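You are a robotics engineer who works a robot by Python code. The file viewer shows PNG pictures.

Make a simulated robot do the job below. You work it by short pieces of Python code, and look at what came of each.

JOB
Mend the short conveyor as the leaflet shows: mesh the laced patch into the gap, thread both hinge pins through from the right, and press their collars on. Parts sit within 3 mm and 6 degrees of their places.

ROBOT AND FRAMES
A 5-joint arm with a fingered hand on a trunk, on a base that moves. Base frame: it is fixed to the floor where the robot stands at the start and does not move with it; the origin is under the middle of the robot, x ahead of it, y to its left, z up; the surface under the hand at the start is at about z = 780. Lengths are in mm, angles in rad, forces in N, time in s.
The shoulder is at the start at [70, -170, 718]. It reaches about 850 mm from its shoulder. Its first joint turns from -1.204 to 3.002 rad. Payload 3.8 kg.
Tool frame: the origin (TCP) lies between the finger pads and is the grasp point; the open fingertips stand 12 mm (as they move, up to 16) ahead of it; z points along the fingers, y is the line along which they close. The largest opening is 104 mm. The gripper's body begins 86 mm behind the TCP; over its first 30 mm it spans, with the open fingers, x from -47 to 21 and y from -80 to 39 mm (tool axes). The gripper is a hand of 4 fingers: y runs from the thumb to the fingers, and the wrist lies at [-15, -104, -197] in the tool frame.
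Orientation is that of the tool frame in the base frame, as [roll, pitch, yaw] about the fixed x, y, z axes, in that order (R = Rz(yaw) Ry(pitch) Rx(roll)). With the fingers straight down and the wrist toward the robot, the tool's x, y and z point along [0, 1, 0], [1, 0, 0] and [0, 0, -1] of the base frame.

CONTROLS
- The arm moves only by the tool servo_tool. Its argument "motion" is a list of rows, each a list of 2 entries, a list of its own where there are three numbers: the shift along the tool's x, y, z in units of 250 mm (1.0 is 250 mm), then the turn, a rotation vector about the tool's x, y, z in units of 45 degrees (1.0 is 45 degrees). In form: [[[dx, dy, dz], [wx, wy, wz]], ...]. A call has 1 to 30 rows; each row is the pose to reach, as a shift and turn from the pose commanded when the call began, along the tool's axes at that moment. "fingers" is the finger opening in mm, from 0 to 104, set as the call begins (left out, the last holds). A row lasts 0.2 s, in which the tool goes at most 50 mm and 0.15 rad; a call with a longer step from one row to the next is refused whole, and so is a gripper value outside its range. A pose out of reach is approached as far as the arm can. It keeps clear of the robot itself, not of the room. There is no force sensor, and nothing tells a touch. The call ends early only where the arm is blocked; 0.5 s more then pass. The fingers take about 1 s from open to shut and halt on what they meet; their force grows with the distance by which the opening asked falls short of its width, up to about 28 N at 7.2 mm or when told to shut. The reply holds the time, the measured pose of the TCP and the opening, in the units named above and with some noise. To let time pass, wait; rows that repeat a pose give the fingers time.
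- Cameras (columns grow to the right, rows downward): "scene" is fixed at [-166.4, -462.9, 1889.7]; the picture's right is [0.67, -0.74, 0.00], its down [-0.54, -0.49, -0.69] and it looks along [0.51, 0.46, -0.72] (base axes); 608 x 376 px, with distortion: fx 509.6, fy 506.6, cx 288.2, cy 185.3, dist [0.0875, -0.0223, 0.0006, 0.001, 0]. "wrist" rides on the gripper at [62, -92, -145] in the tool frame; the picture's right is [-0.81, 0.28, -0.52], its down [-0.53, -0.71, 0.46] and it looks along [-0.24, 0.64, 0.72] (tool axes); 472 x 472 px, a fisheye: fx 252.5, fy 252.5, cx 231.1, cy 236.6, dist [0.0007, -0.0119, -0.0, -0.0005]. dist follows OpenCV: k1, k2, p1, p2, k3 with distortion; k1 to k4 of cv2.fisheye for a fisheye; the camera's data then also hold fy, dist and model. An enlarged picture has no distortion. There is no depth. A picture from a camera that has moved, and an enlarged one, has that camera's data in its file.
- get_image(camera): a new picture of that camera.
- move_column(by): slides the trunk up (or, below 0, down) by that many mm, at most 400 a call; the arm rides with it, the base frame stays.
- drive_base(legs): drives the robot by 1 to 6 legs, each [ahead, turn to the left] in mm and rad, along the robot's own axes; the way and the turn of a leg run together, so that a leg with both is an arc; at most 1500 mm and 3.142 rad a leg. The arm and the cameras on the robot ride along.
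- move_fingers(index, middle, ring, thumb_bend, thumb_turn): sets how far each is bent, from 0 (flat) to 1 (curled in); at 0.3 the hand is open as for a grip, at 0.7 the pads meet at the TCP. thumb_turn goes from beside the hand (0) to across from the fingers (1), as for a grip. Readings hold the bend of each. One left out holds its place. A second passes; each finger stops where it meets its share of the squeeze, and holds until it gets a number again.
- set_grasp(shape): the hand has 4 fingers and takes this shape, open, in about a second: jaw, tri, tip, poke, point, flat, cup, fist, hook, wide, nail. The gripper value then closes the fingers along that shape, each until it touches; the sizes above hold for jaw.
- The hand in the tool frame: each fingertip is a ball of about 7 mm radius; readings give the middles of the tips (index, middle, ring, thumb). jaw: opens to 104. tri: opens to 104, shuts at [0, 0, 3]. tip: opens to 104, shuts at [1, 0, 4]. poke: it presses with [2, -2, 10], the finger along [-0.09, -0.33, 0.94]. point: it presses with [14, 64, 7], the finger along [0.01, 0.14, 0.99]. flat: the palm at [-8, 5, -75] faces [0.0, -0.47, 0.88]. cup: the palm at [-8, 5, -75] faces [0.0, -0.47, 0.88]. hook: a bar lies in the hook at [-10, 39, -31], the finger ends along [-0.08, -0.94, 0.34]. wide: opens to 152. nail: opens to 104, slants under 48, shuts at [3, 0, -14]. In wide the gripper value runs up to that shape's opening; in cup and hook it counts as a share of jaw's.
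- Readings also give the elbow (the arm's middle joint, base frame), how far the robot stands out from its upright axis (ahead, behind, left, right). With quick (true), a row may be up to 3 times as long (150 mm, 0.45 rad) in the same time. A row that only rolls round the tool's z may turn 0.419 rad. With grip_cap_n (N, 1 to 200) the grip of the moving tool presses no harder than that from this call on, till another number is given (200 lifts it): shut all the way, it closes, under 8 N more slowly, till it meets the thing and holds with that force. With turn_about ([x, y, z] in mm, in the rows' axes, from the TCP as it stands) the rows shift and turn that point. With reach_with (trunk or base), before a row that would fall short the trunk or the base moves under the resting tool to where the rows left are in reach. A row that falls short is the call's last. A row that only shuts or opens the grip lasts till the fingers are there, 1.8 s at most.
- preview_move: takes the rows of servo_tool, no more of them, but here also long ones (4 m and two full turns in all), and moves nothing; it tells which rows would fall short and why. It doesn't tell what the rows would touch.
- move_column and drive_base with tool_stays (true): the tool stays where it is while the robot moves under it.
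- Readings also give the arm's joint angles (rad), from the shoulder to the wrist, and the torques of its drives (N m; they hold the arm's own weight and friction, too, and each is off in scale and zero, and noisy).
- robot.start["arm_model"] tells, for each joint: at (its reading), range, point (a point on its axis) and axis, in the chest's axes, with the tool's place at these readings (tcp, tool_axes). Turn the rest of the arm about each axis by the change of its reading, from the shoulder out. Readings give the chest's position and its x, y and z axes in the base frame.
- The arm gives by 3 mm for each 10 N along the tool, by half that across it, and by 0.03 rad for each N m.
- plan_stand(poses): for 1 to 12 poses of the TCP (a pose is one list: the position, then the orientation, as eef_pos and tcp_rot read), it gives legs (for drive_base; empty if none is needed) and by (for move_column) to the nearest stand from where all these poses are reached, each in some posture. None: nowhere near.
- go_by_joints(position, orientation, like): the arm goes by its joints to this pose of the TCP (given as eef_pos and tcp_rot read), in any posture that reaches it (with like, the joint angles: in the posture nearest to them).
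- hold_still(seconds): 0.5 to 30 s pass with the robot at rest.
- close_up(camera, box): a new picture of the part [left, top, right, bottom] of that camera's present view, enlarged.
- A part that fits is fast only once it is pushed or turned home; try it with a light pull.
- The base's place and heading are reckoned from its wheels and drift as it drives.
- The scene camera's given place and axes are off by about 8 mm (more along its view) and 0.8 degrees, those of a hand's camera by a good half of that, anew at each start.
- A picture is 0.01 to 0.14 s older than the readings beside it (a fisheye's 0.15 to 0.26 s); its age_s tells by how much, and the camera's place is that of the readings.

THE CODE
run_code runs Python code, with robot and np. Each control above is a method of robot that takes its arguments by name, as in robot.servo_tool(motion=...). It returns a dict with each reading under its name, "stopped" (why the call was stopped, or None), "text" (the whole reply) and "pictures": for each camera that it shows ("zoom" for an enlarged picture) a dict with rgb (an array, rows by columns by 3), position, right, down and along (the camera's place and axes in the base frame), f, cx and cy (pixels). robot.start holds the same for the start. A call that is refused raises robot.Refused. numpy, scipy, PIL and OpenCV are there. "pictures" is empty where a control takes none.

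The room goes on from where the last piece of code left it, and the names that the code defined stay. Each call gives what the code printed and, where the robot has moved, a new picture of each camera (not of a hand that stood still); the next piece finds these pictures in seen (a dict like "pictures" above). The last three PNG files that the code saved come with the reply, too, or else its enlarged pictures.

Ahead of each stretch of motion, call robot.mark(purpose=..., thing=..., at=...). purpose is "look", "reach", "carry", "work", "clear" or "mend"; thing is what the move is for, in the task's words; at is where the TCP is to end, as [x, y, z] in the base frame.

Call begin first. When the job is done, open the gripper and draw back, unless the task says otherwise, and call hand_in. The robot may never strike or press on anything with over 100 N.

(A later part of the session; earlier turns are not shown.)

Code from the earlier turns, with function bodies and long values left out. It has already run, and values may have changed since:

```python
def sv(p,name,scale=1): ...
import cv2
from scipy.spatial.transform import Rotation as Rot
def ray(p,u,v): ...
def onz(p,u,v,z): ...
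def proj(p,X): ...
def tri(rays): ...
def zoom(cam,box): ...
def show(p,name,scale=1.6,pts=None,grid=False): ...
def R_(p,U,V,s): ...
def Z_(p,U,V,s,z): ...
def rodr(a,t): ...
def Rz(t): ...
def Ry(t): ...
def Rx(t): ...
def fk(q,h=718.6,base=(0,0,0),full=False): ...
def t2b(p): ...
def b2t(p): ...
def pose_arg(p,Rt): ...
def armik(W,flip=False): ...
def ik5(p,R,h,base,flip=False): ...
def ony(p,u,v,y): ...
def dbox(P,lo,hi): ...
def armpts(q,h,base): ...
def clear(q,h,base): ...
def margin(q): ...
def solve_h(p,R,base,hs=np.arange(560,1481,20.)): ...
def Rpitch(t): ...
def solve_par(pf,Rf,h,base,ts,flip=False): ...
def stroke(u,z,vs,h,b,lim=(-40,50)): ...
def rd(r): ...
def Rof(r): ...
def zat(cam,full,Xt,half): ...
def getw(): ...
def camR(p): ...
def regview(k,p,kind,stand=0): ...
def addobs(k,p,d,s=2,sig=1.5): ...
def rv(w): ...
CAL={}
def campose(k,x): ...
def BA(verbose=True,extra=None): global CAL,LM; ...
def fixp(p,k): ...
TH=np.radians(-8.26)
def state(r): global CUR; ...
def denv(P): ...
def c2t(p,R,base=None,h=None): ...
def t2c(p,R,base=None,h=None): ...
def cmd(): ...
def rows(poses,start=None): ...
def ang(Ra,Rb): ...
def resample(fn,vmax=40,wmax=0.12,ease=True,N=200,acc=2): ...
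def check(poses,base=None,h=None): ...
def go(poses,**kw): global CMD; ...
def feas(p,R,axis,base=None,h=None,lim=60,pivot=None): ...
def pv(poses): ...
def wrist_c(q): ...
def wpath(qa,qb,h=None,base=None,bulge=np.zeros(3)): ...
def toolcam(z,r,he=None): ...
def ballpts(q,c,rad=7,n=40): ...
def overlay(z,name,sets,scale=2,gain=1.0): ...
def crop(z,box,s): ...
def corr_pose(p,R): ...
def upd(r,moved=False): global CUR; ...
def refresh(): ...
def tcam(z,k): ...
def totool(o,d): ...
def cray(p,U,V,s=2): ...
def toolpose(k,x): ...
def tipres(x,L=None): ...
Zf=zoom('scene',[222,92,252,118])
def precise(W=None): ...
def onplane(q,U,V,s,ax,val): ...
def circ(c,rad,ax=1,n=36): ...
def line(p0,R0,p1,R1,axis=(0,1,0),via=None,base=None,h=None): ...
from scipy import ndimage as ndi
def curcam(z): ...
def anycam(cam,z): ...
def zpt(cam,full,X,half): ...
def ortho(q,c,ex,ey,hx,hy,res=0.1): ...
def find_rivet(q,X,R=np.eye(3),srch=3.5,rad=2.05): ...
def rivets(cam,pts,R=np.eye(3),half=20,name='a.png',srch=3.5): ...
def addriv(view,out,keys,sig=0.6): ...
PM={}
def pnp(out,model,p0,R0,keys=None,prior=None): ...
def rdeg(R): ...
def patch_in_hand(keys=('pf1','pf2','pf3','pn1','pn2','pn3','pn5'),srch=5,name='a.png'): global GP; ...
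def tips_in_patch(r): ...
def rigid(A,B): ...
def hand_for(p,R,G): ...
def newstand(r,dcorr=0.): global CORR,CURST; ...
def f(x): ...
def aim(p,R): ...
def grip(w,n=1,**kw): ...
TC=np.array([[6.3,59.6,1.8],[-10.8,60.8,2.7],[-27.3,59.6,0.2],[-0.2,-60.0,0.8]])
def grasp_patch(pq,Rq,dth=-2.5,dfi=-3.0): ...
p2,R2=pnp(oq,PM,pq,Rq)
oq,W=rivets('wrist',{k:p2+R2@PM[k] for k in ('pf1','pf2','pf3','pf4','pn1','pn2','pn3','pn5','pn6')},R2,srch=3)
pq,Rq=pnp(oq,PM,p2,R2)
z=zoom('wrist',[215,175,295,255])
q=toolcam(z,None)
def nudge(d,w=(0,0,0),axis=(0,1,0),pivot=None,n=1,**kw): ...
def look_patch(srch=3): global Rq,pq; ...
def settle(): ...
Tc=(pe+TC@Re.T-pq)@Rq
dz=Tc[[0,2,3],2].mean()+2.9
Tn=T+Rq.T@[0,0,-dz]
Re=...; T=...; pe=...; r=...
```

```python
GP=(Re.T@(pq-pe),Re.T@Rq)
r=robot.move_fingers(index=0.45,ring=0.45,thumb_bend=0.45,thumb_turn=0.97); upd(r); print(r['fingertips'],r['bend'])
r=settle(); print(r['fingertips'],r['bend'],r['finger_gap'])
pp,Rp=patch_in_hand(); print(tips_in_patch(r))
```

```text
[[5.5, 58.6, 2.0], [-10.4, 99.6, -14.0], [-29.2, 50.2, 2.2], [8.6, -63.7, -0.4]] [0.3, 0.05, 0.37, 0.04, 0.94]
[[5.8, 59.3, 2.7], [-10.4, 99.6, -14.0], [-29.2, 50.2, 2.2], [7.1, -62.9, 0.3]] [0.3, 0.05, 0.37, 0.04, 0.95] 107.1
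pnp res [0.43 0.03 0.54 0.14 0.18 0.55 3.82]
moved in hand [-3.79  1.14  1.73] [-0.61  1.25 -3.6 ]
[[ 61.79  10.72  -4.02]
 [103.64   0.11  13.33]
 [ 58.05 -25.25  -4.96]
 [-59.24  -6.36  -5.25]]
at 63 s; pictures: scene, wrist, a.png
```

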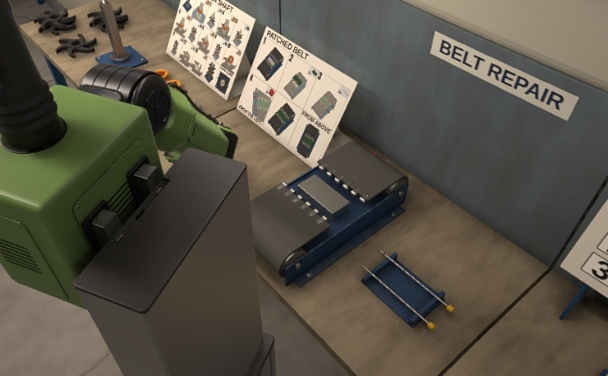

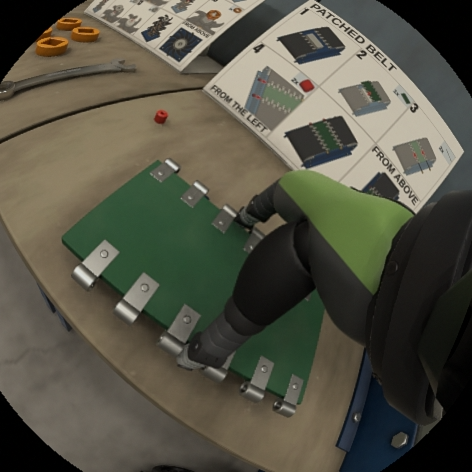

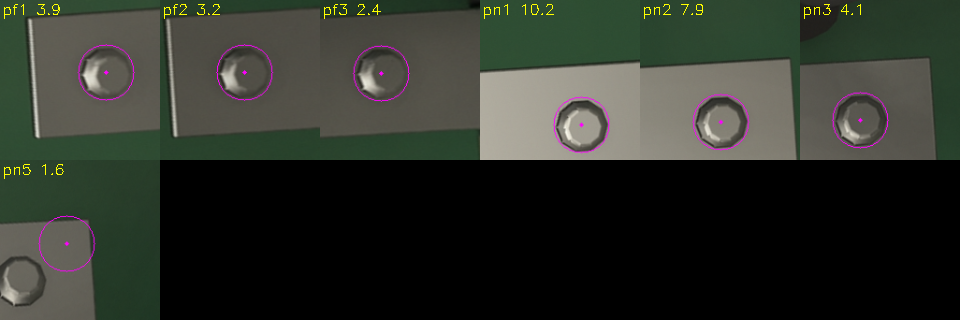

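```python
KP=('pf1','pf2','pf3','pn1','pn2','pn3','pn5','pn6')
pp,Rp=patch_in_hand(KP,srch=7); pp,Rp=patch_in_hand(KP,srch=3); print(tips_in_patch(r)); print(pp,Rot.from_matrix(Rp).as_euler('xyz',degrees=True))
show(zoom('wrist',[150,310,250,410]),'b.png',1.5); show(zoom('wrist',[215,180,295,260]),'c.png',1.5)
```

```text
pnp res [0.03 0.05 0.01 0.01 0.03 0.04 0.04 0.03]
moved in hand [ 0.34  0.16 -1.69] [ 1.12 -0.17 -0.02]
pnp res [0.02 0.02 0.02 0.01 0.04 0.04 0.03 0.01]
moved in hand [-0.03 -0.02 -0.  ] [0.07 0.09 0.03]
[[ 61.46  10.56  -2.8 ]
 [103.39   0.3   14.58]
 [ 57.72 -25.42  -3.  ]
 [-59.57  -6.54  -3.17]]
[423.32 528.34 808.69] [ 0.48 -0.77  8.48]
at 63 s; pictures: a.png, b.png, c.png
```

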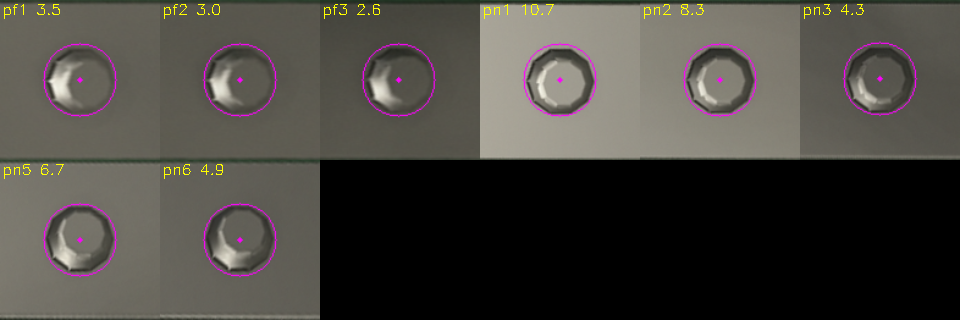

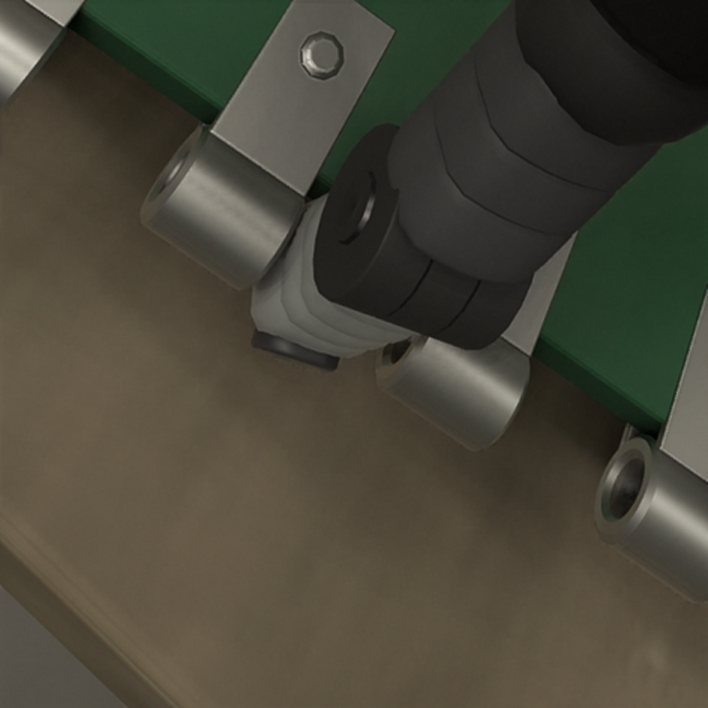

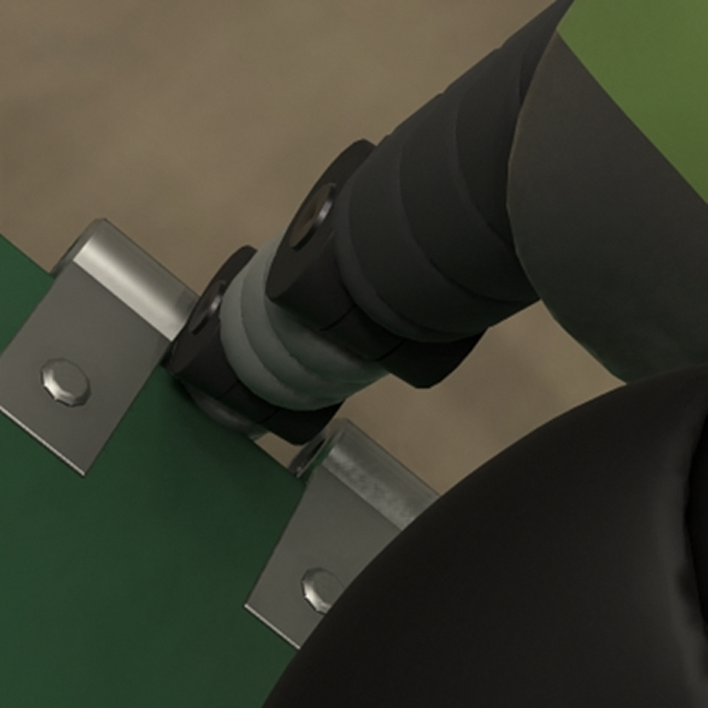

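```python
r=robot.move_fingers(index=0.5,ring=0.5,thumb_bend=0.5); upd(r); print(r['fingertips'],r['bend'])
r=settle(); print(r['fingertips'],r['bend'],r['finger_gap'])
pp,Rp=patch_in_hand(KP,srch=7); print(tips_in_patch(r)); print(pp,Rot.from_matrix(Rp).as_euler('xyz',degrees=True))
```

```text
[[5.8, 55.4, 2.8], [-10.4, 99.6, -14.0], [-28.5, 45.5, 0.9], [1.2, -71.5, -2.8]] [0.34, 0.05, 0.4, 0.14, 0.98]
[[5.9, 53.6, 2.6], [-10.4, 99.6, -14.0], [-28.4, 45.1, 0.8], [-1.8, -71.6, -3.9]] [0.34, 0.05, 0.41, 0.1, 0.98] 111.4
pnp res [0.14 3.31 7.48 0.12 2.41 1.85 0.31 0.97]
moved in hand [-6.1  -3.38  7.63] [ 2.77 -3.61  1.96]
[[ 61.73   9.54 -15.26]
 [110.07  -0.98  -0.78]
 [ 57.38 -25.46 -12.5 ]
 [-61.25 -12.43  -2.28]]
[416.45 525.39 815.65] [ 2.61 -4.68 10.37]
at 65 s; pictures: scene, wrist, a.png
```

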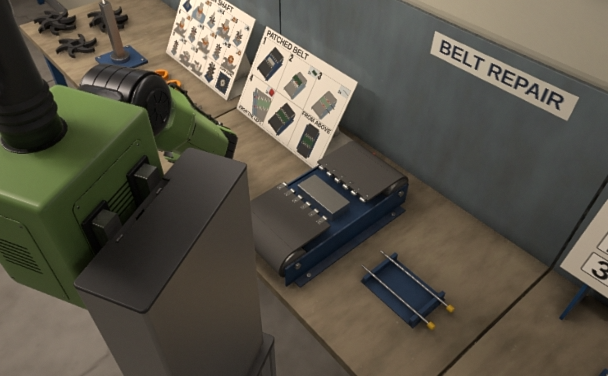

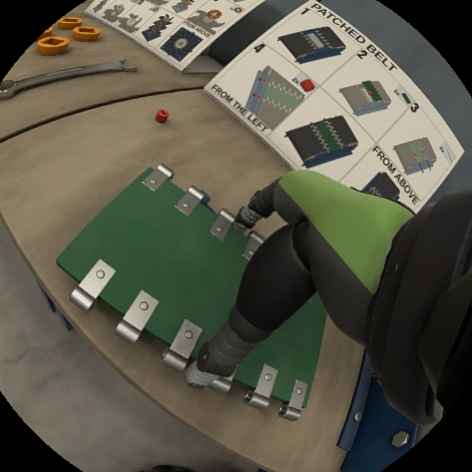

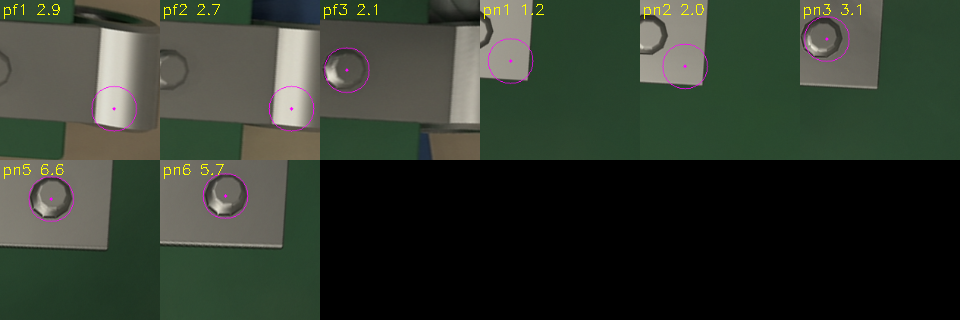

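```python
def init_from_tips(r,B=np.array([[-59.5,-7,-3],[59,10,-3],[58,-25,-3.]])):
    global GP
    A=np.array(r['fingertips'])[[3,0,2]]; t,R=rigid(B,A); GP=(t,R)
init_from_tips(r)
pp,Rp=patch_in_hand(KP,srch=6,name='b.png'); pp,Rp=patch_in_hand(KP,srch=3); print(tips_in_patch(r)); print(pp,Rot.from_matrix(Rp).as_euler('xyz',degrees=True))
```

```text
pnp res [0.06 0.04 0.11 0.1  0.09 0.1  0.28 0.37]
moved in hand [-1.13  0.77 -1.86] [ 1.16 -2.96 -0.88]
pnp res [0.01 0.06 0.04 0.02 0.04 0.06 0.03 0.02]
moved in hand [ 0.17  0.02 -0.28] [0.25 0.02 0.13]
[[ 62.97  10.14  -4.48]
 [110.46  -2.24  11.28]
 [ 57.76 -24.85  -3.72]
 [-60.88  -9.58   2.61]]
[416.57 524.05 807.77] [-0.43 -2.47 11.7 ]
at 65 s; pictures: b.png, a.png
```

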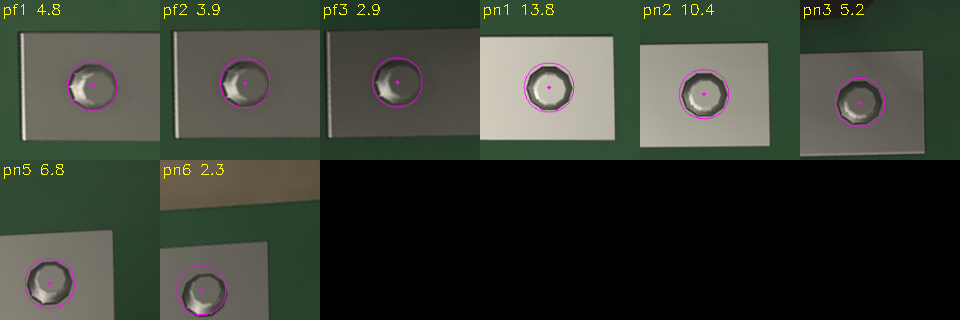

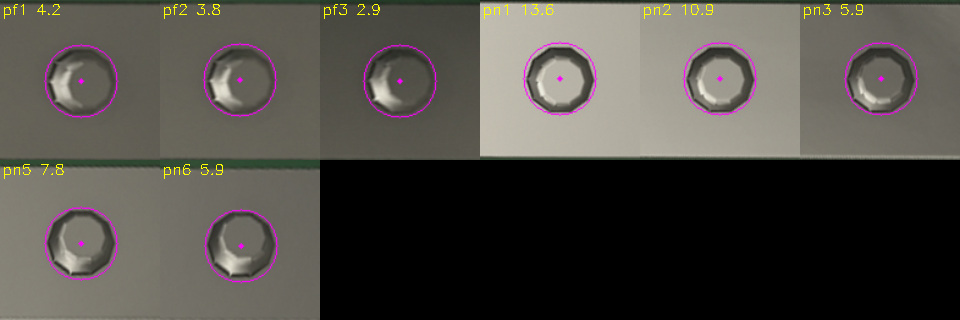

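```python
def patch_wire(pp,Rp):
    P=[]
    for zz in (4,-4):
        for uu in (-52.5,52.5): P+=[[uu,s_,zz] for s_ in np.arange(-100,101,2.)]
    return pp+np.array(P)@Rp.T
pe,Re=precise(); tips=pe+np.array(r['fingertips'])@Re.T
for nm,box,rad in (('a.png',[160,325,245,410],7.6),('b.png',[215,180,295,260],6.5)):
    z=zoom('wrist',box); q=curcam(z); overlay(z,nm,[(q,sum([ballpts(q,c,rad) for c in tips],[]),(255,0,255)),(q,patch_wire(pp,Rp),(0,255,255))],gain=1.8)
print(r['joint torques'])
```

```text
[3.05, 18.03, 0.36, 3.39, 0.02, -0.07, 0.0]
at 65 s; pictures: a.png, b.png
```

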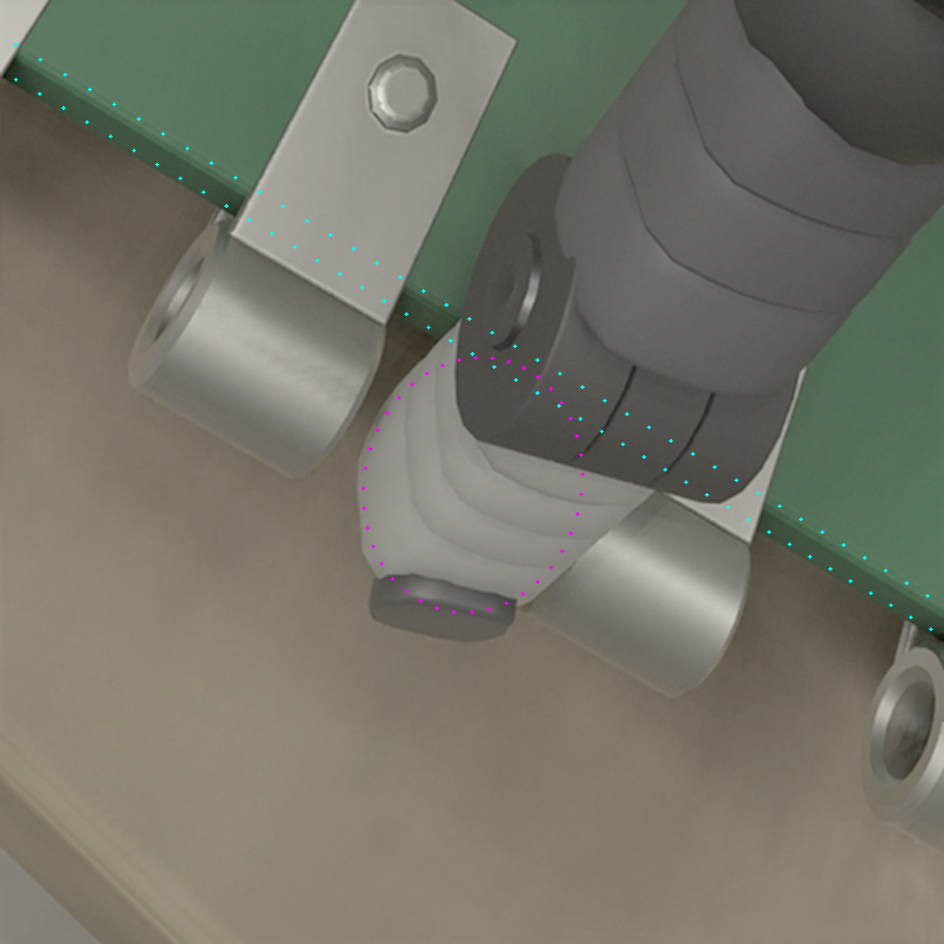

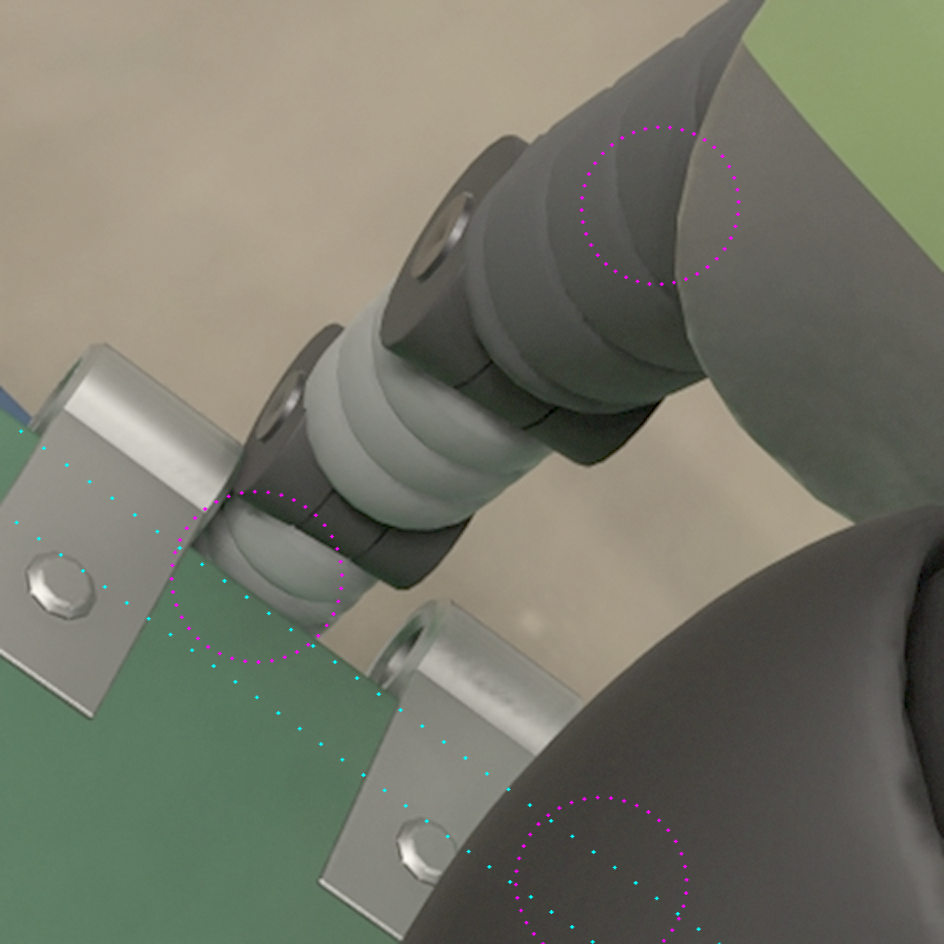

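```python
z=zoom('wrist',[160,325,245,410]); q=toolcam(z,None); ftn=np.array(r['fingertips'])
for dx in (6,8,10,12,14):
    X=onplane(q,518,288,2,0,ftn[3][0]+dx); print('thumb IP',dx,X,X-ftn[3])
z=zoom('wrist',[215,180,295,260]); q=toolcam(z,None)
for dx in (6,8,10,12):
    X=onplane(q,280,405,2,0,ftn[0][0]+dx); X2=onplane(q,442,238,2,0,ftn[0][0]+dx+1); print('index DIP',dx,X-ftn[0],'PIP',X2-ftn[0])
show(zoom('wrist',[170,200,370,400]),'a.png',2)
Zs=zoom('scene',[130,80,260,190]); show(Zs,'b.png',2)
```

```text
thumb IP 6 [  4.2  -61.93 -15.09] [  6.     9.67 -11.19]
thumb IP 8 [  6.2  -63.11 -19.95] [  8.     8.49 -16.05]
thumb IP 10 [  8.2  -64.28 -24.82] [ 10.     7.32 -20.92]
thumb IP 12 [ 10.2  -65.46 -29.68] [ 12.     6.14 -25.78]
thumb IP 14 [ 12.2  -66.63 -34.55] [ 14.     4.97 -30.65]
index DIP 6 [ 6.    8.03 -8.58] PIP [  7.     6.3  -31.67]
index DIP 8 [  8.     1.5  -14.61] PIP [  9.    -0.3  -36.84]
index DIP 10 [ 10.    -5.03 -20.64] PIP [ 11.    -6.89 -42.01]
index DIP 12 [ 12.   -11.56 -26.67] PIP [ 13.   -13.49 -47.18]
at 65 s; pictures: a.png, b.png
```

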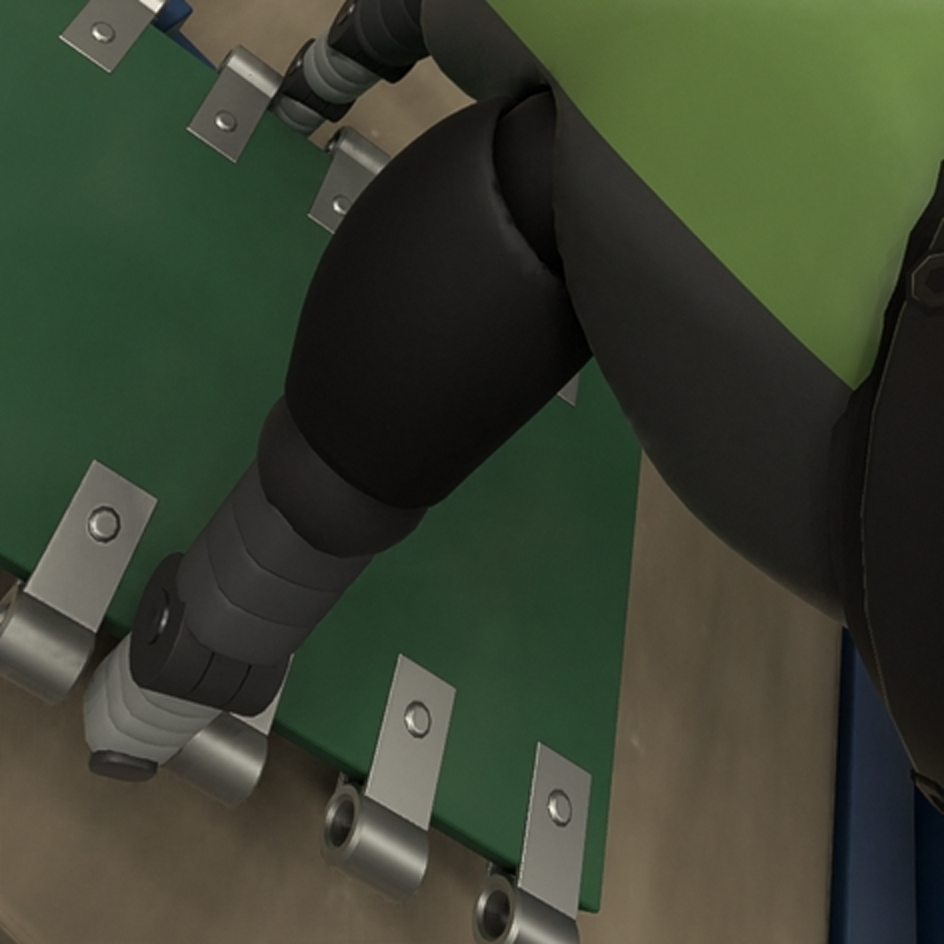

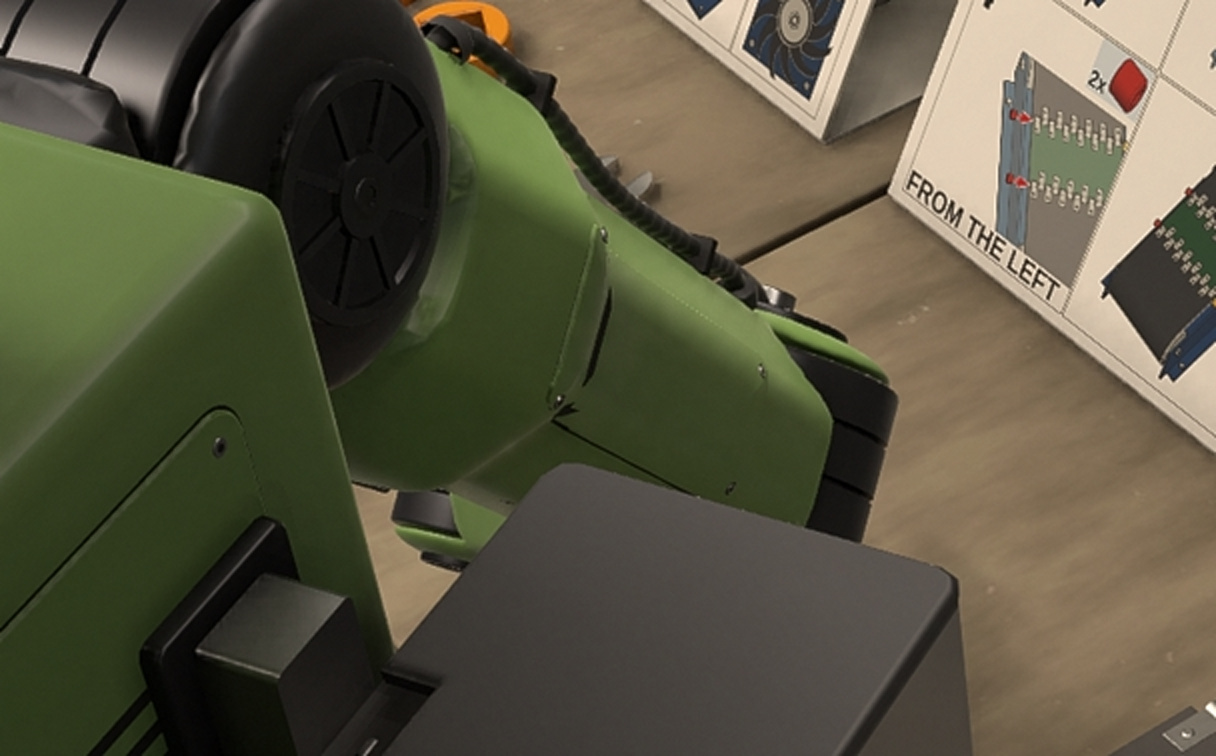

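```python
def refit(r,B=None):
    if B is not None: init_from_tips(r,B)
    pp,Rp=patch_in_hand(KP,srch=6,name='b.png'); pp,Rp=patch_in_hand(KP,srch=3); T=tips_in_patch(r); print(T); print(pp,Rot.from_matrix(Rp).as_euler('xyz',degrees=True)); return pp,Rp,T
T=tips_in_patch(r)
r=robot.move_fingers(thumb_bend=0.6); upd(r); print(r['fingertips'],r['bend'])
r=settle(); print(r['fingertips'],r['bend'],r['finger_gap'])
pp,Rp,T=refit(r,T[[3,0,2]])
```

```text
[[5.9, 53.6, 2.6], [-10.4, 99.6, -14.0], [-28.1, 43.9, 0.2], [-1.8, -71.6, -3.9]] [0.34, 0.05, 0.42, 0.12, 0.98]
[[5.9, 53.6, 2.6], [-10.4, 99.6, -14.0], [-28.1, 43.9, 0.2], [-1.8, -71.6, -3.9]] [0.34, 0.05, 0.42, 0.12, 0.98] 111.3
pnp res [0.02 0.03 0.02 0.02 0.04 0.03 0.07 0.05]
moved in hand [-0.17 -0.14 -0.23] [ 0.78 -0.81 -0.04]
pnp res [0.04 0.02 0.01 0.01 0.04 0.04 0.02 0.01]
moved in hand [-0.02 -0.02  0.03] [0.07 0.07 0.02]
[[ 63.49  10.29  -5.42]
 [111.28  -2.08   9.43]
 [ 57.15 -24.55  -4.08]
 [-60.17  -9.67   3.83]]
[416.34 523.42 807.72] [-0.67 -3.56 11.64]
at 66 s; pictures: scene, wrist, b.png, a.png
```

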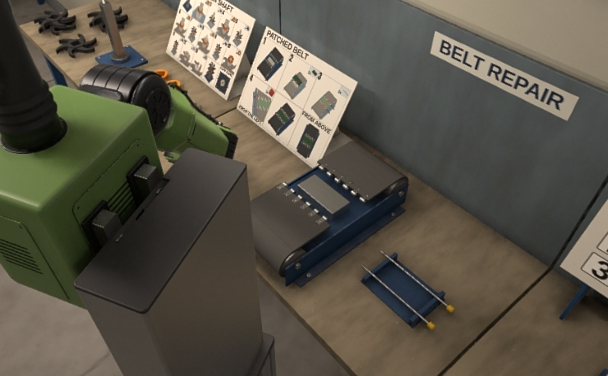

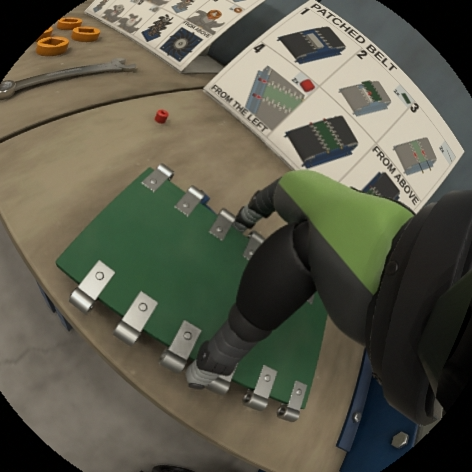

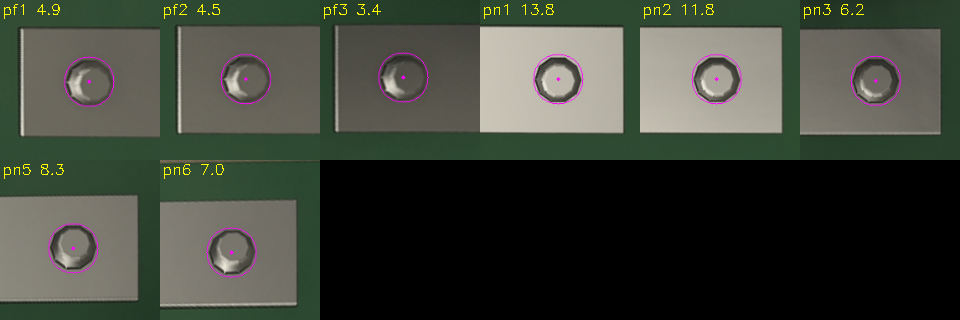

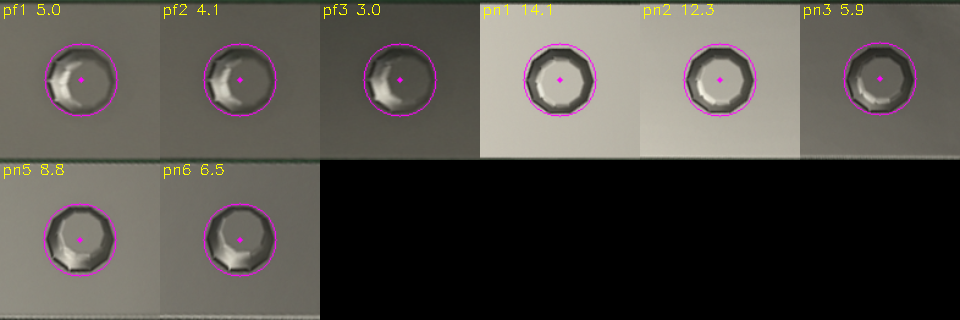

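```python
qs=tcam(Zf,'s'); pt4,Rt4=toolpose('w4',CAL); pt4=b2t(pt4); Rt4=Rz(-TH)@Rt4
for dx in (7,8.5):
  for nm,uv in (('ring PIP',(517,313)),('ring DIP',(677,398))):
    o_,d_=R_(qs,*uv,2); o_=Rt4.T@(o_-pt4); d_=Rt4.T@d_; X=o_+d_*((-27.9-dx-o_[0])/d_[0]); print(dx,nm,X-[-27.9,83.2,-16.9])
def at(box,uv,tip,dxs,s=2):
    z=zoom('wrist',box); q=toolcam(z,None); return [ (onplane(q,*uv,s,0,tip[0]+dx)-tip) for dx in dxs]
print('thumb -84',at([160,340,240,420],(573,168),np.array([-0.5,-84.2,-15.8]),(7,9,11)))
print('thumb -64 free',at([160,320,240,400],(568,292),np.array([0.2,-64,-1.3]),(7,9,11)))
print('thumb -68 loaded',at([160,320,260,420],(333,228),np.array([0.2,-68,-3.6]),(7,9,11),1.5))
print('thumb -63 try1',at([180,320,280,420],(495,333),np.array([-21,-63.1,-5]),(9,13,17)))
print('thumb -63 try3',at([150,310,250,410],(357,205),np.array([7.1,-62.9,0.3]),(5,7,9),1.5))
for nm,box,tip,a,b,s_ in (('index 82',[220,160,300,240],[6,81.9,-13.6],(420,310),(545,205),2),('index 65',[215,175,295,255],[7,65.5,.3],(300,415),(432,312),2),('index 61 loaded',[215,170,305,260],[5.8,61,1.7],(185,348),(275,268),1.5)):
    print(nm,at(box,a,np.array(tip),(7,8),s_),at(box,b,np.array(tip),(8,9),s_))
```

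```text
7 ring PIP [ -7.   -14.07 -37.36]
7 ring DIP [ -7.    -1.19 -15.28]
8.5 ring PIP [ -8.5  -14.78 -38.83]
8.5 ring DIP [ -8.5   -1.91 -16.79]
thumb -84 [array([ 7.  , 19.62, -9.58]), array([  9.  ,  18.5 , -14.27]), array([ 11.  ,  17.37, -18.96])]
thumb -64 free [array([  7.  ,   4.47, -21.53]), array([  9.  ,   3.14, -26.38]), array([ 11.  ,   1.8 , -31.23])]
thumb -68 loaded [array([  7.  ,   2.29, -18.13]), array([  9.  ,   1.19, -23.01]), array([ 11.  ,   0.09, -27.9 ])]
thumb -63 try1 [array([  9.  ,   3.28, -15.86]), array([ 13.  ,   1.35, -23.07]), array([ 17.  ,  -0.59, -30.28])]
thumb -63 try3 [array([  5.  ,   4.18, -17.24]), array([  7.  ,   2.67, -22.83]), array([  9.  ,   1.17, -28.42])]
index 82 [array([  7.  ,   2.51, -11.98]), array([  8.  ,  -1.32, -14.65])] [array([  8.  ,  -6.03, -31.15]), array([  9.  ,  -9.76, -33.46])]
index 65 [array([  7.  ,  -5.35, -12.88]), array([  8.  ,  -8.73, -15.89])] [array([  8.  , -13.29, -34.01]), array([  9.  , -16.57, -36.61])]
index 61 loaded [array([ 7.  , -1.27, -9.88]), array([  8.  ,  -4.56, -12.91])] [array([  8.  ,  -6.57, -31.04]), array([  9.  ,  -9.82, -33.67])]
at 66 s; pictures: 422_zoom.png, 423_zoom.png, 424_zoom.png
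```

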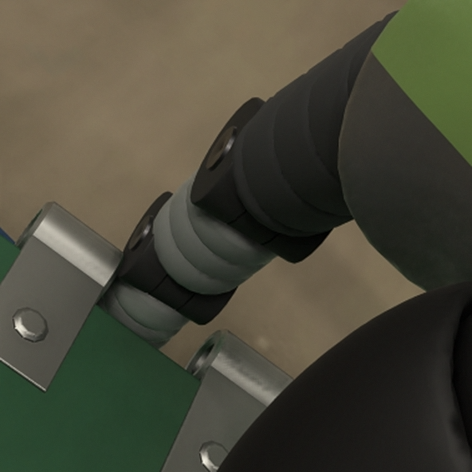

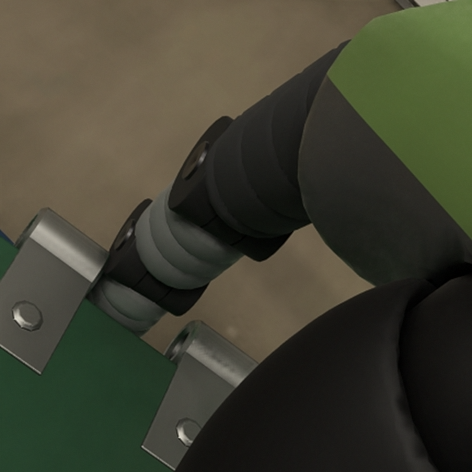

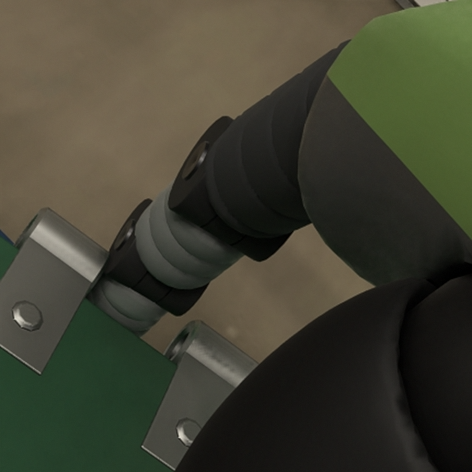

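```python
robot.mark(purpose='mend',thing='laced patch',at=[float(x) for x in t2b(cmd()[0]+[28,0,0])])
r=nudge([28,2,-1],n=5); print(r['fingertips'])
r=settle(); pp,Rp,T=refit(r,T[[3,0,2]])
```

```text
slack turn -1.03
t 67.9 at [451.13 526.93 804.6 ] err [-5.78  2.51 -0.4 ] rot err [0.57 0.22 0.09] gap 113.2
[[5.9, 53.6, 2.6], [-10.4, 99.6, -14.0], [-28.8, 39.9, -0.7], [-2.0, -74.7, -4.6]]
pnp res [0.03 0.01 0.02 0.04 0.03 0.05 0.03 0.02]
moved in hand [-0.55 -0.05  3.05] [ 0.45 -2.73  0.88]
pnp res [0.01 0.01 0.02 0.01 0.06 0.05 0.04 0.02]
moved in hand [ 0.02  0.02 -0.03] [-0.04 -0.06 -0.02]
[[ 66.65  10.56 -12.03]
 [113.44  -2.82   0.26]
 [ 54.69 -25.79  -9.74]
 [-61.15  -9.57   3.9 ]]
[440.05 525.94 809.92] [-1.49 -7.27 12.27]
at 68 s; pictures: scene, wrist, b.png, a.png
```

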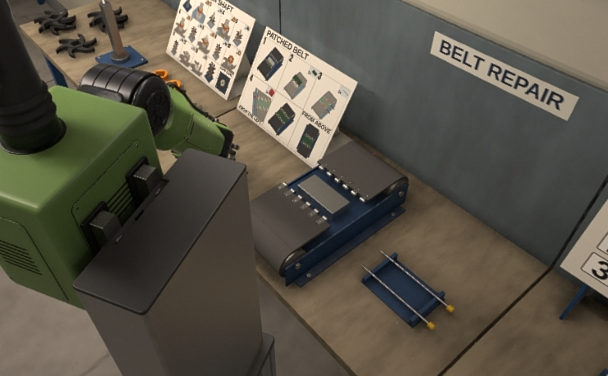

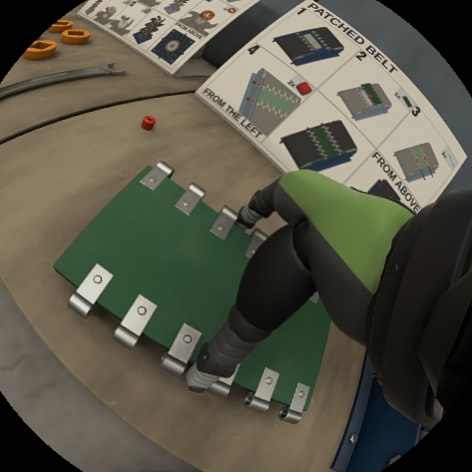

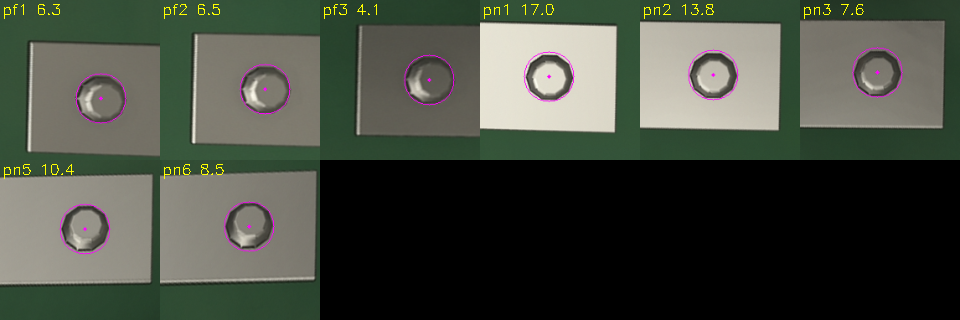

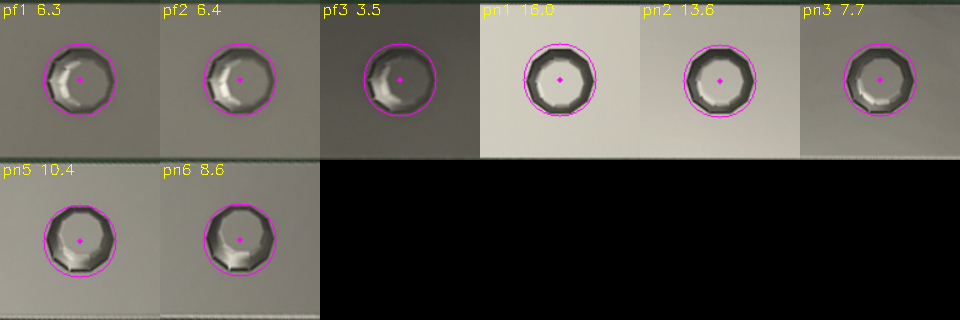

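```python
r=robot.move_fingers(index=0.24,ring=0.24,thumb_bend=0.2,thumb_turn=1.0); upd(r); print(r['fingertips'],r['bend'])
r=settle(); print(r['fingertips'],r['bend'])
pq=np.array([pp[0]+2,pp[1],808.3]); Rq=Rz(np.radians(12))
pe,Re,T=look_patch(7); pe,Re,T=look_patch(3); print(T); print(pq,Rot.from_matrix(Rq).as_euler('xyz',degrees=True))
```

```text
[[6.4, 66.5, -0.2], [-10.4, 99.6, -14.0], [-29.2, 66.0, -3.0], [6.0, -71.6, -2.8]] [0.25, 0.05, 0.25, 0.23, 0.93]
[[6.4, 66.5, -0.2], [-10.4, 99.6, -14.0], [-29.5, 68.4, -4.4], [5.9, -71.4, -3.1]] [0.25, 0.05, 0.25, 0.21, 0.92]
pnp res [1.24 2.9  3.89 2.02 0.22 0.14 0.09 0.02 0.11]
patch moved [ 0.1   3.05 -0.97] [-0.81 -3.33 -1.63]
pnp res [1.18 2.86 3.07 2.11 0.27 0.11 0.1  0.02 0.08]
patch moved [ 0.07 -0.03  0.01] [-0.05 -0.14 -0.03]
[[ 75.46  10.99  -1.26]
 [110.43  -2.38  11.64]
 [ 81.72 -24.59   1.02]
 [-61.34  -6.36   1.54]]
[442.22 528.96 807.34] [-1.53 -3.24 10.38]
at 70 s; pictures: scene, wrist, a.png
```

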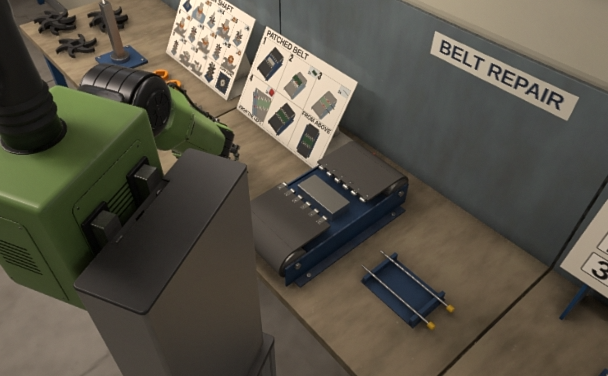

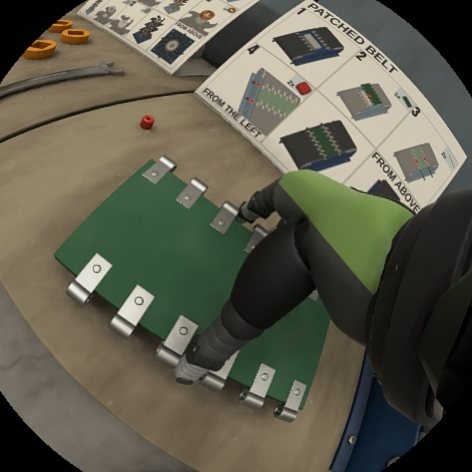

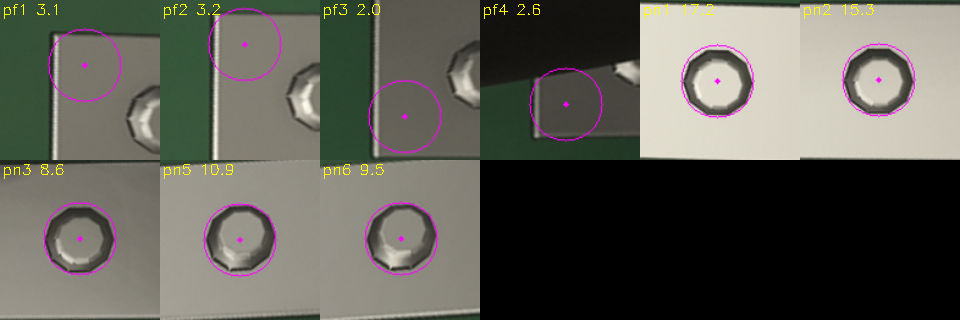

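```python
def find_rivet(q,X,R=np.eye(3),srch=3.5,rad=2.5):
    res=0.1; H=srch+3.5; im=ortho(q,X,R[:,0],R[:,1],H,H,res); g=ndi.gaussian_filter(np.log(im.astype(float).mean(2)+8),1.2)*100
    gy,gx=np.gradient(g); m=np.hypot(gx,gy)+1e-6; w=np.minimum(m,np.percentile(m,98))
    c2=(gx*gx-gy*gy)/m/m*w; s2=2*gx*gy/m/m*w
    k=np.arange(-33,34); KX,KY=np.meshgrid(k,k); rr=np.hypot(KX,KY)*res; th=np.arctan2(KY,KX); ring=np.exp(-((rr-rad)/0.4)**2); sc=0
    for a in np.arange(10)*np.pi/5:
        kk=ring*(np.cos(th-a)>np.cos(np.pi/10)); kk=kk/kk.sum()
        v=cv2.filter2D(c2,-1,kk*np.cos(2*th))+cv2.filter2D(s2,-1,kk*np.sin(2*th)); sc=sc+np.log(np.maximum(v,0)+0.25)/10
    n=im.shape[0]; e=int(3.5/res); sub=sc[e:n-e,e:n-e]; j,i=np.unravel_index(sub.argmax(),sub.shape); i+=e;j+=e
    Xr=np.array(X)+R[:,0]*(i*res-H)+R[:,1]*(j*res-H)
    vis=im.copy(); cv2.circle(vis,(int(i),int(j)),2,(255,0,255),-1); cv2.circle(vis,(int(i),int(j)),30,(255,0,255),1)
    return Xr,float(np.exp(sub.max())),vis
def look_patch(srch=3,keys=KP):
    global pq,Rq
    oq,W=rivets('wrist',{k:pq+Rq@PM[k] for k in keys},Rq,srch=srch,half=20 if srch<8 else 28)
    p2,R2=pnp(oq,PM,pq,Rq); print('patch moved',p2-pq,rdeg(R2@Rq.T)); pq,Rq=p2,R2; pe,Re=precise(W)
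    return pe,Re,(pe+np.array(CUR['fingertips'])@Re.T-pq)@Rq
pe,Re,T=look_patch(10); pe,Re,T=look_patch(3); print(T); print(pq,Rot.from_matrix(Rq).as_euler('xyz',degrees=True))
tips=pe+np.array(r['fingertips'])@Re.T
for nm,box,rad in (('b.png',[150,325,235,410],7.6),('c.png',[215,180,295,260],6.5)):
    z=zoom('wrist',box); q=curcam(z); overlay(z,nm,[(q,sum([ballpts(q,c,rad) for c in tips],[]),(255,0,255)),(q,patch_wire(pq,Rq),(0,255,255))],scale=1.6,gain=1.8)
```

```text
pnp res [0.05 0.03 0.02 0.03 0.07 0.05 0.09 0.06]
patch moved [-0.27  0.23  4.05] [ 1.12 -4.86  0.35]
pnp res [0.05 0.03 0.03 0.02 0.08 0.05 0.1  0.07]
patch moved [0.09 0.01 0.01] [-0.07 -0.11 -0.05]
[[ 74.63  10.61 -12.01]
 [110.57  -2.84  -2.22]
 [ 80.96 -24.98 -10.19]
 [-61.44  -6.34   2.94]]
[442.04 529.19 811.4 ] [-1.41 -8.32 10.67]
at 70 s; pictures: a.png, b.png, c.png
```

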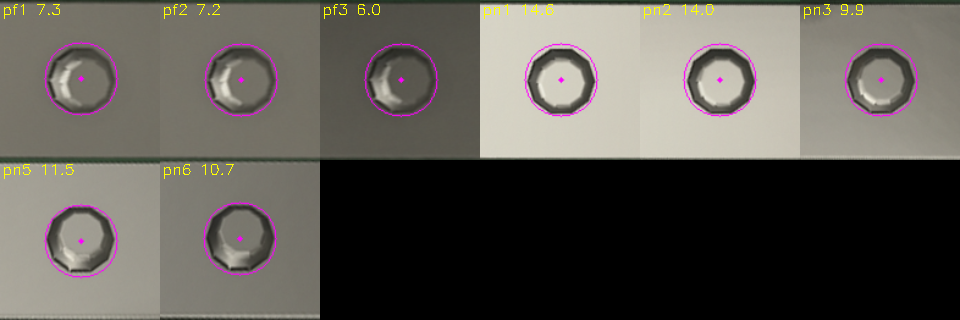

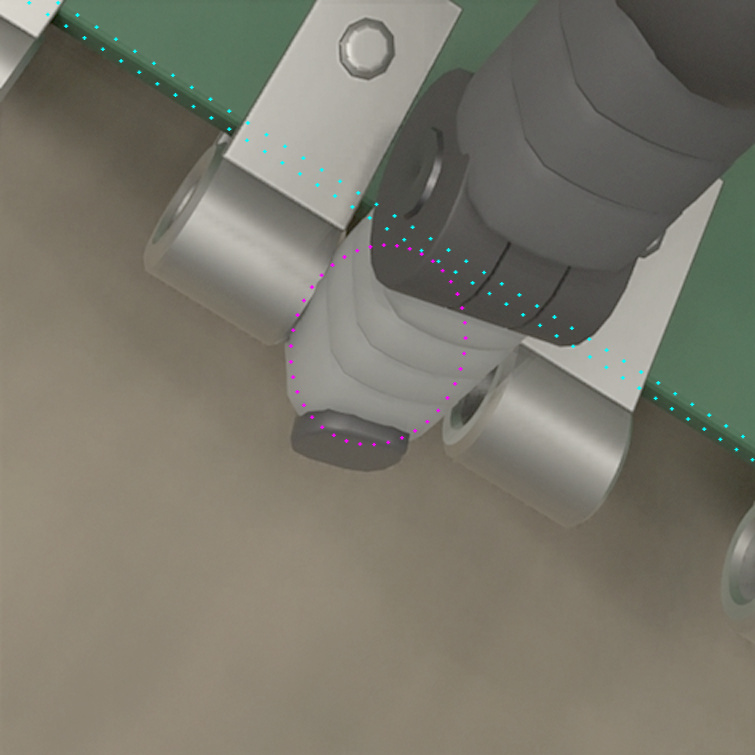

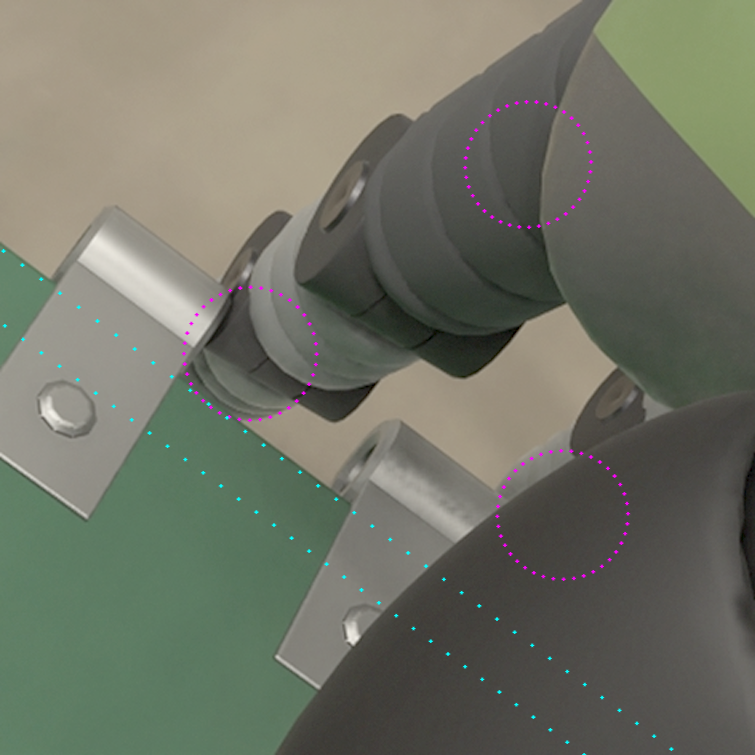

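```python
r=nudge(Rz(np.radians(10.7))@[-12,-2.0,0],n=3,grip_cap_n=16); r=settle(); print(r['fingertips'])
pq=np.array([pq[0]+.5,pq[1],808.3]); Rq=Rz(np.radians(10.7))
pe,Re,T=look_patch(9); pe,Re,T=look_patch(3); print(T); print(pq,Rot.from_matrix(Rq).as_euler('xyz',degrees=True))
TC=np.array([[6.0,58.5,2.5],[-10.8,60.8,2.7],[-28.8,56,1.0],[1,-60.0,1.0]]); print((pe+TC@Re.T-pq)@Rq)
```

```text
slack turn 0.32
t 71.1 at [444.04 522.24 805.2 ] err [-1.53  2.34  0.2 ] rot err [0.36 0.19 0.17] gap 118.0
[[6.4, 66.5, -0.2], [-10.4, 99.6, -14.0], [-29.5, 68.4, -4.4], [11.9, -67.2, -1.0]]
pnp res [0.06 0.03 0.05 0.04 0.03 0.05 0.1  0.05]
patch moved [-0.35 -0.65  0.26] [ 0.12 -0.11 -1.66]
pnp res [0.05 0.02 0.02 0.02 0.02 0.02 0.03 0.06]
patch moved [ 0.03  0.   -0.01] [ 0.   -0.02  0.01]
[[ 64.88   8.82   2.29]
 [ 99.42  -3.39  17.34]
 [ 71.76 -26.53   5.93]
 [-68.11  -4.94  -3.13]]
[442.22 528.54 808.55] [ 0.1  -0.14  9.05]
[[ 57.15   7.34  -0.79]
 [ 61.86  -8.94  -1.18]
 [ 59.64 -27.48  -0.04]
 [-59.33 -14.65  -4.99]]
at 72 s; pictures: scene, wrist, a.png
```

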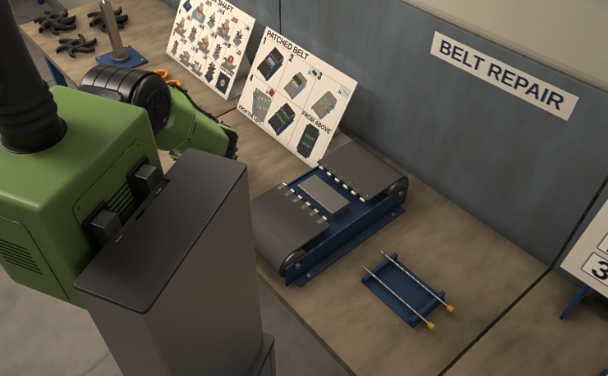

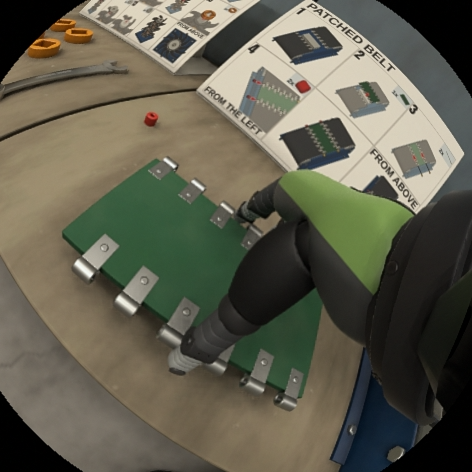

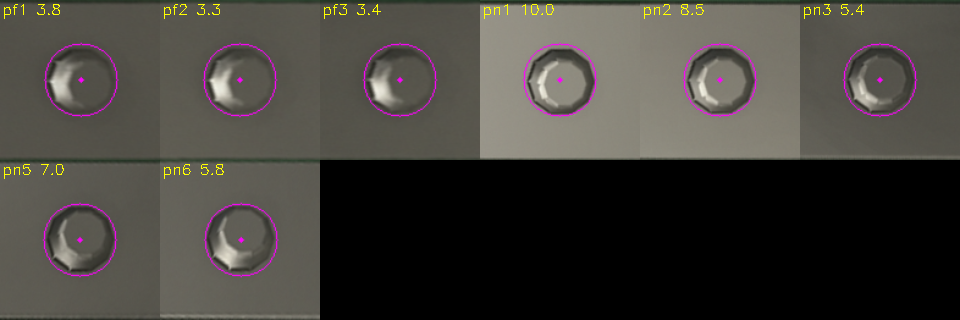

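```python
print(r['bend'])
r=robot.move_column(by=-3); upd(r)
r=robot.move_fingers(thumb_bend=0.32,thumb_turn=0.98); upd(r); r=settle(); print(r['fingertips'],r['bend'])
pe,Re,T=look_patch(9); pe,Re,T=look_patch(3); print(T); print(pq,Rot.from_matrix(Rq).as_euler('xyz',degrees=True))
print((pe+TC@Re.T-pq)@Rq)
```

```text
[0.25, 0.05, 0.25, 0.28, 0.89]
[[7.1, 69.1, -2.4], [-10.4, 99.6, -14.0], [-28.5, 67.9, -3.1], [6.6, -55.5, 2.2]] [0.22, 0.05, 0.24, 0.33, 0.95]
pnp res [0.03 0.05 0.01 0.05 0.03 0.09 0.07 0.01]
patch moved [ 4.94  1.6  -0.15] [-0.03  0.06  1.36]
pnp res [0.05 0.02 0.01 0.02 0.04 0.1  0.03 0.03]
patch moved [-0.02 -0.03  0.02] [0.05 0.01 0.02]
[[ 61.4    8.58   2.36]
 [ 93.19  -5.49  15.12]
 [ 64.4  -26.92   2.35]
 [-61.91  -6.45  -8.34]]
[447.14 530.11 808.42] [ 0.14 -0.07 10.43]
[[ 51.24   6.36  -3.07]
 [ 55.52 -10.04  -3.46]
 [ 52.82 -28.52  -2.33]
 [-65.77 -12.56  -7.46]]
at 74 s; pictures: scene, wrist, a.png
```

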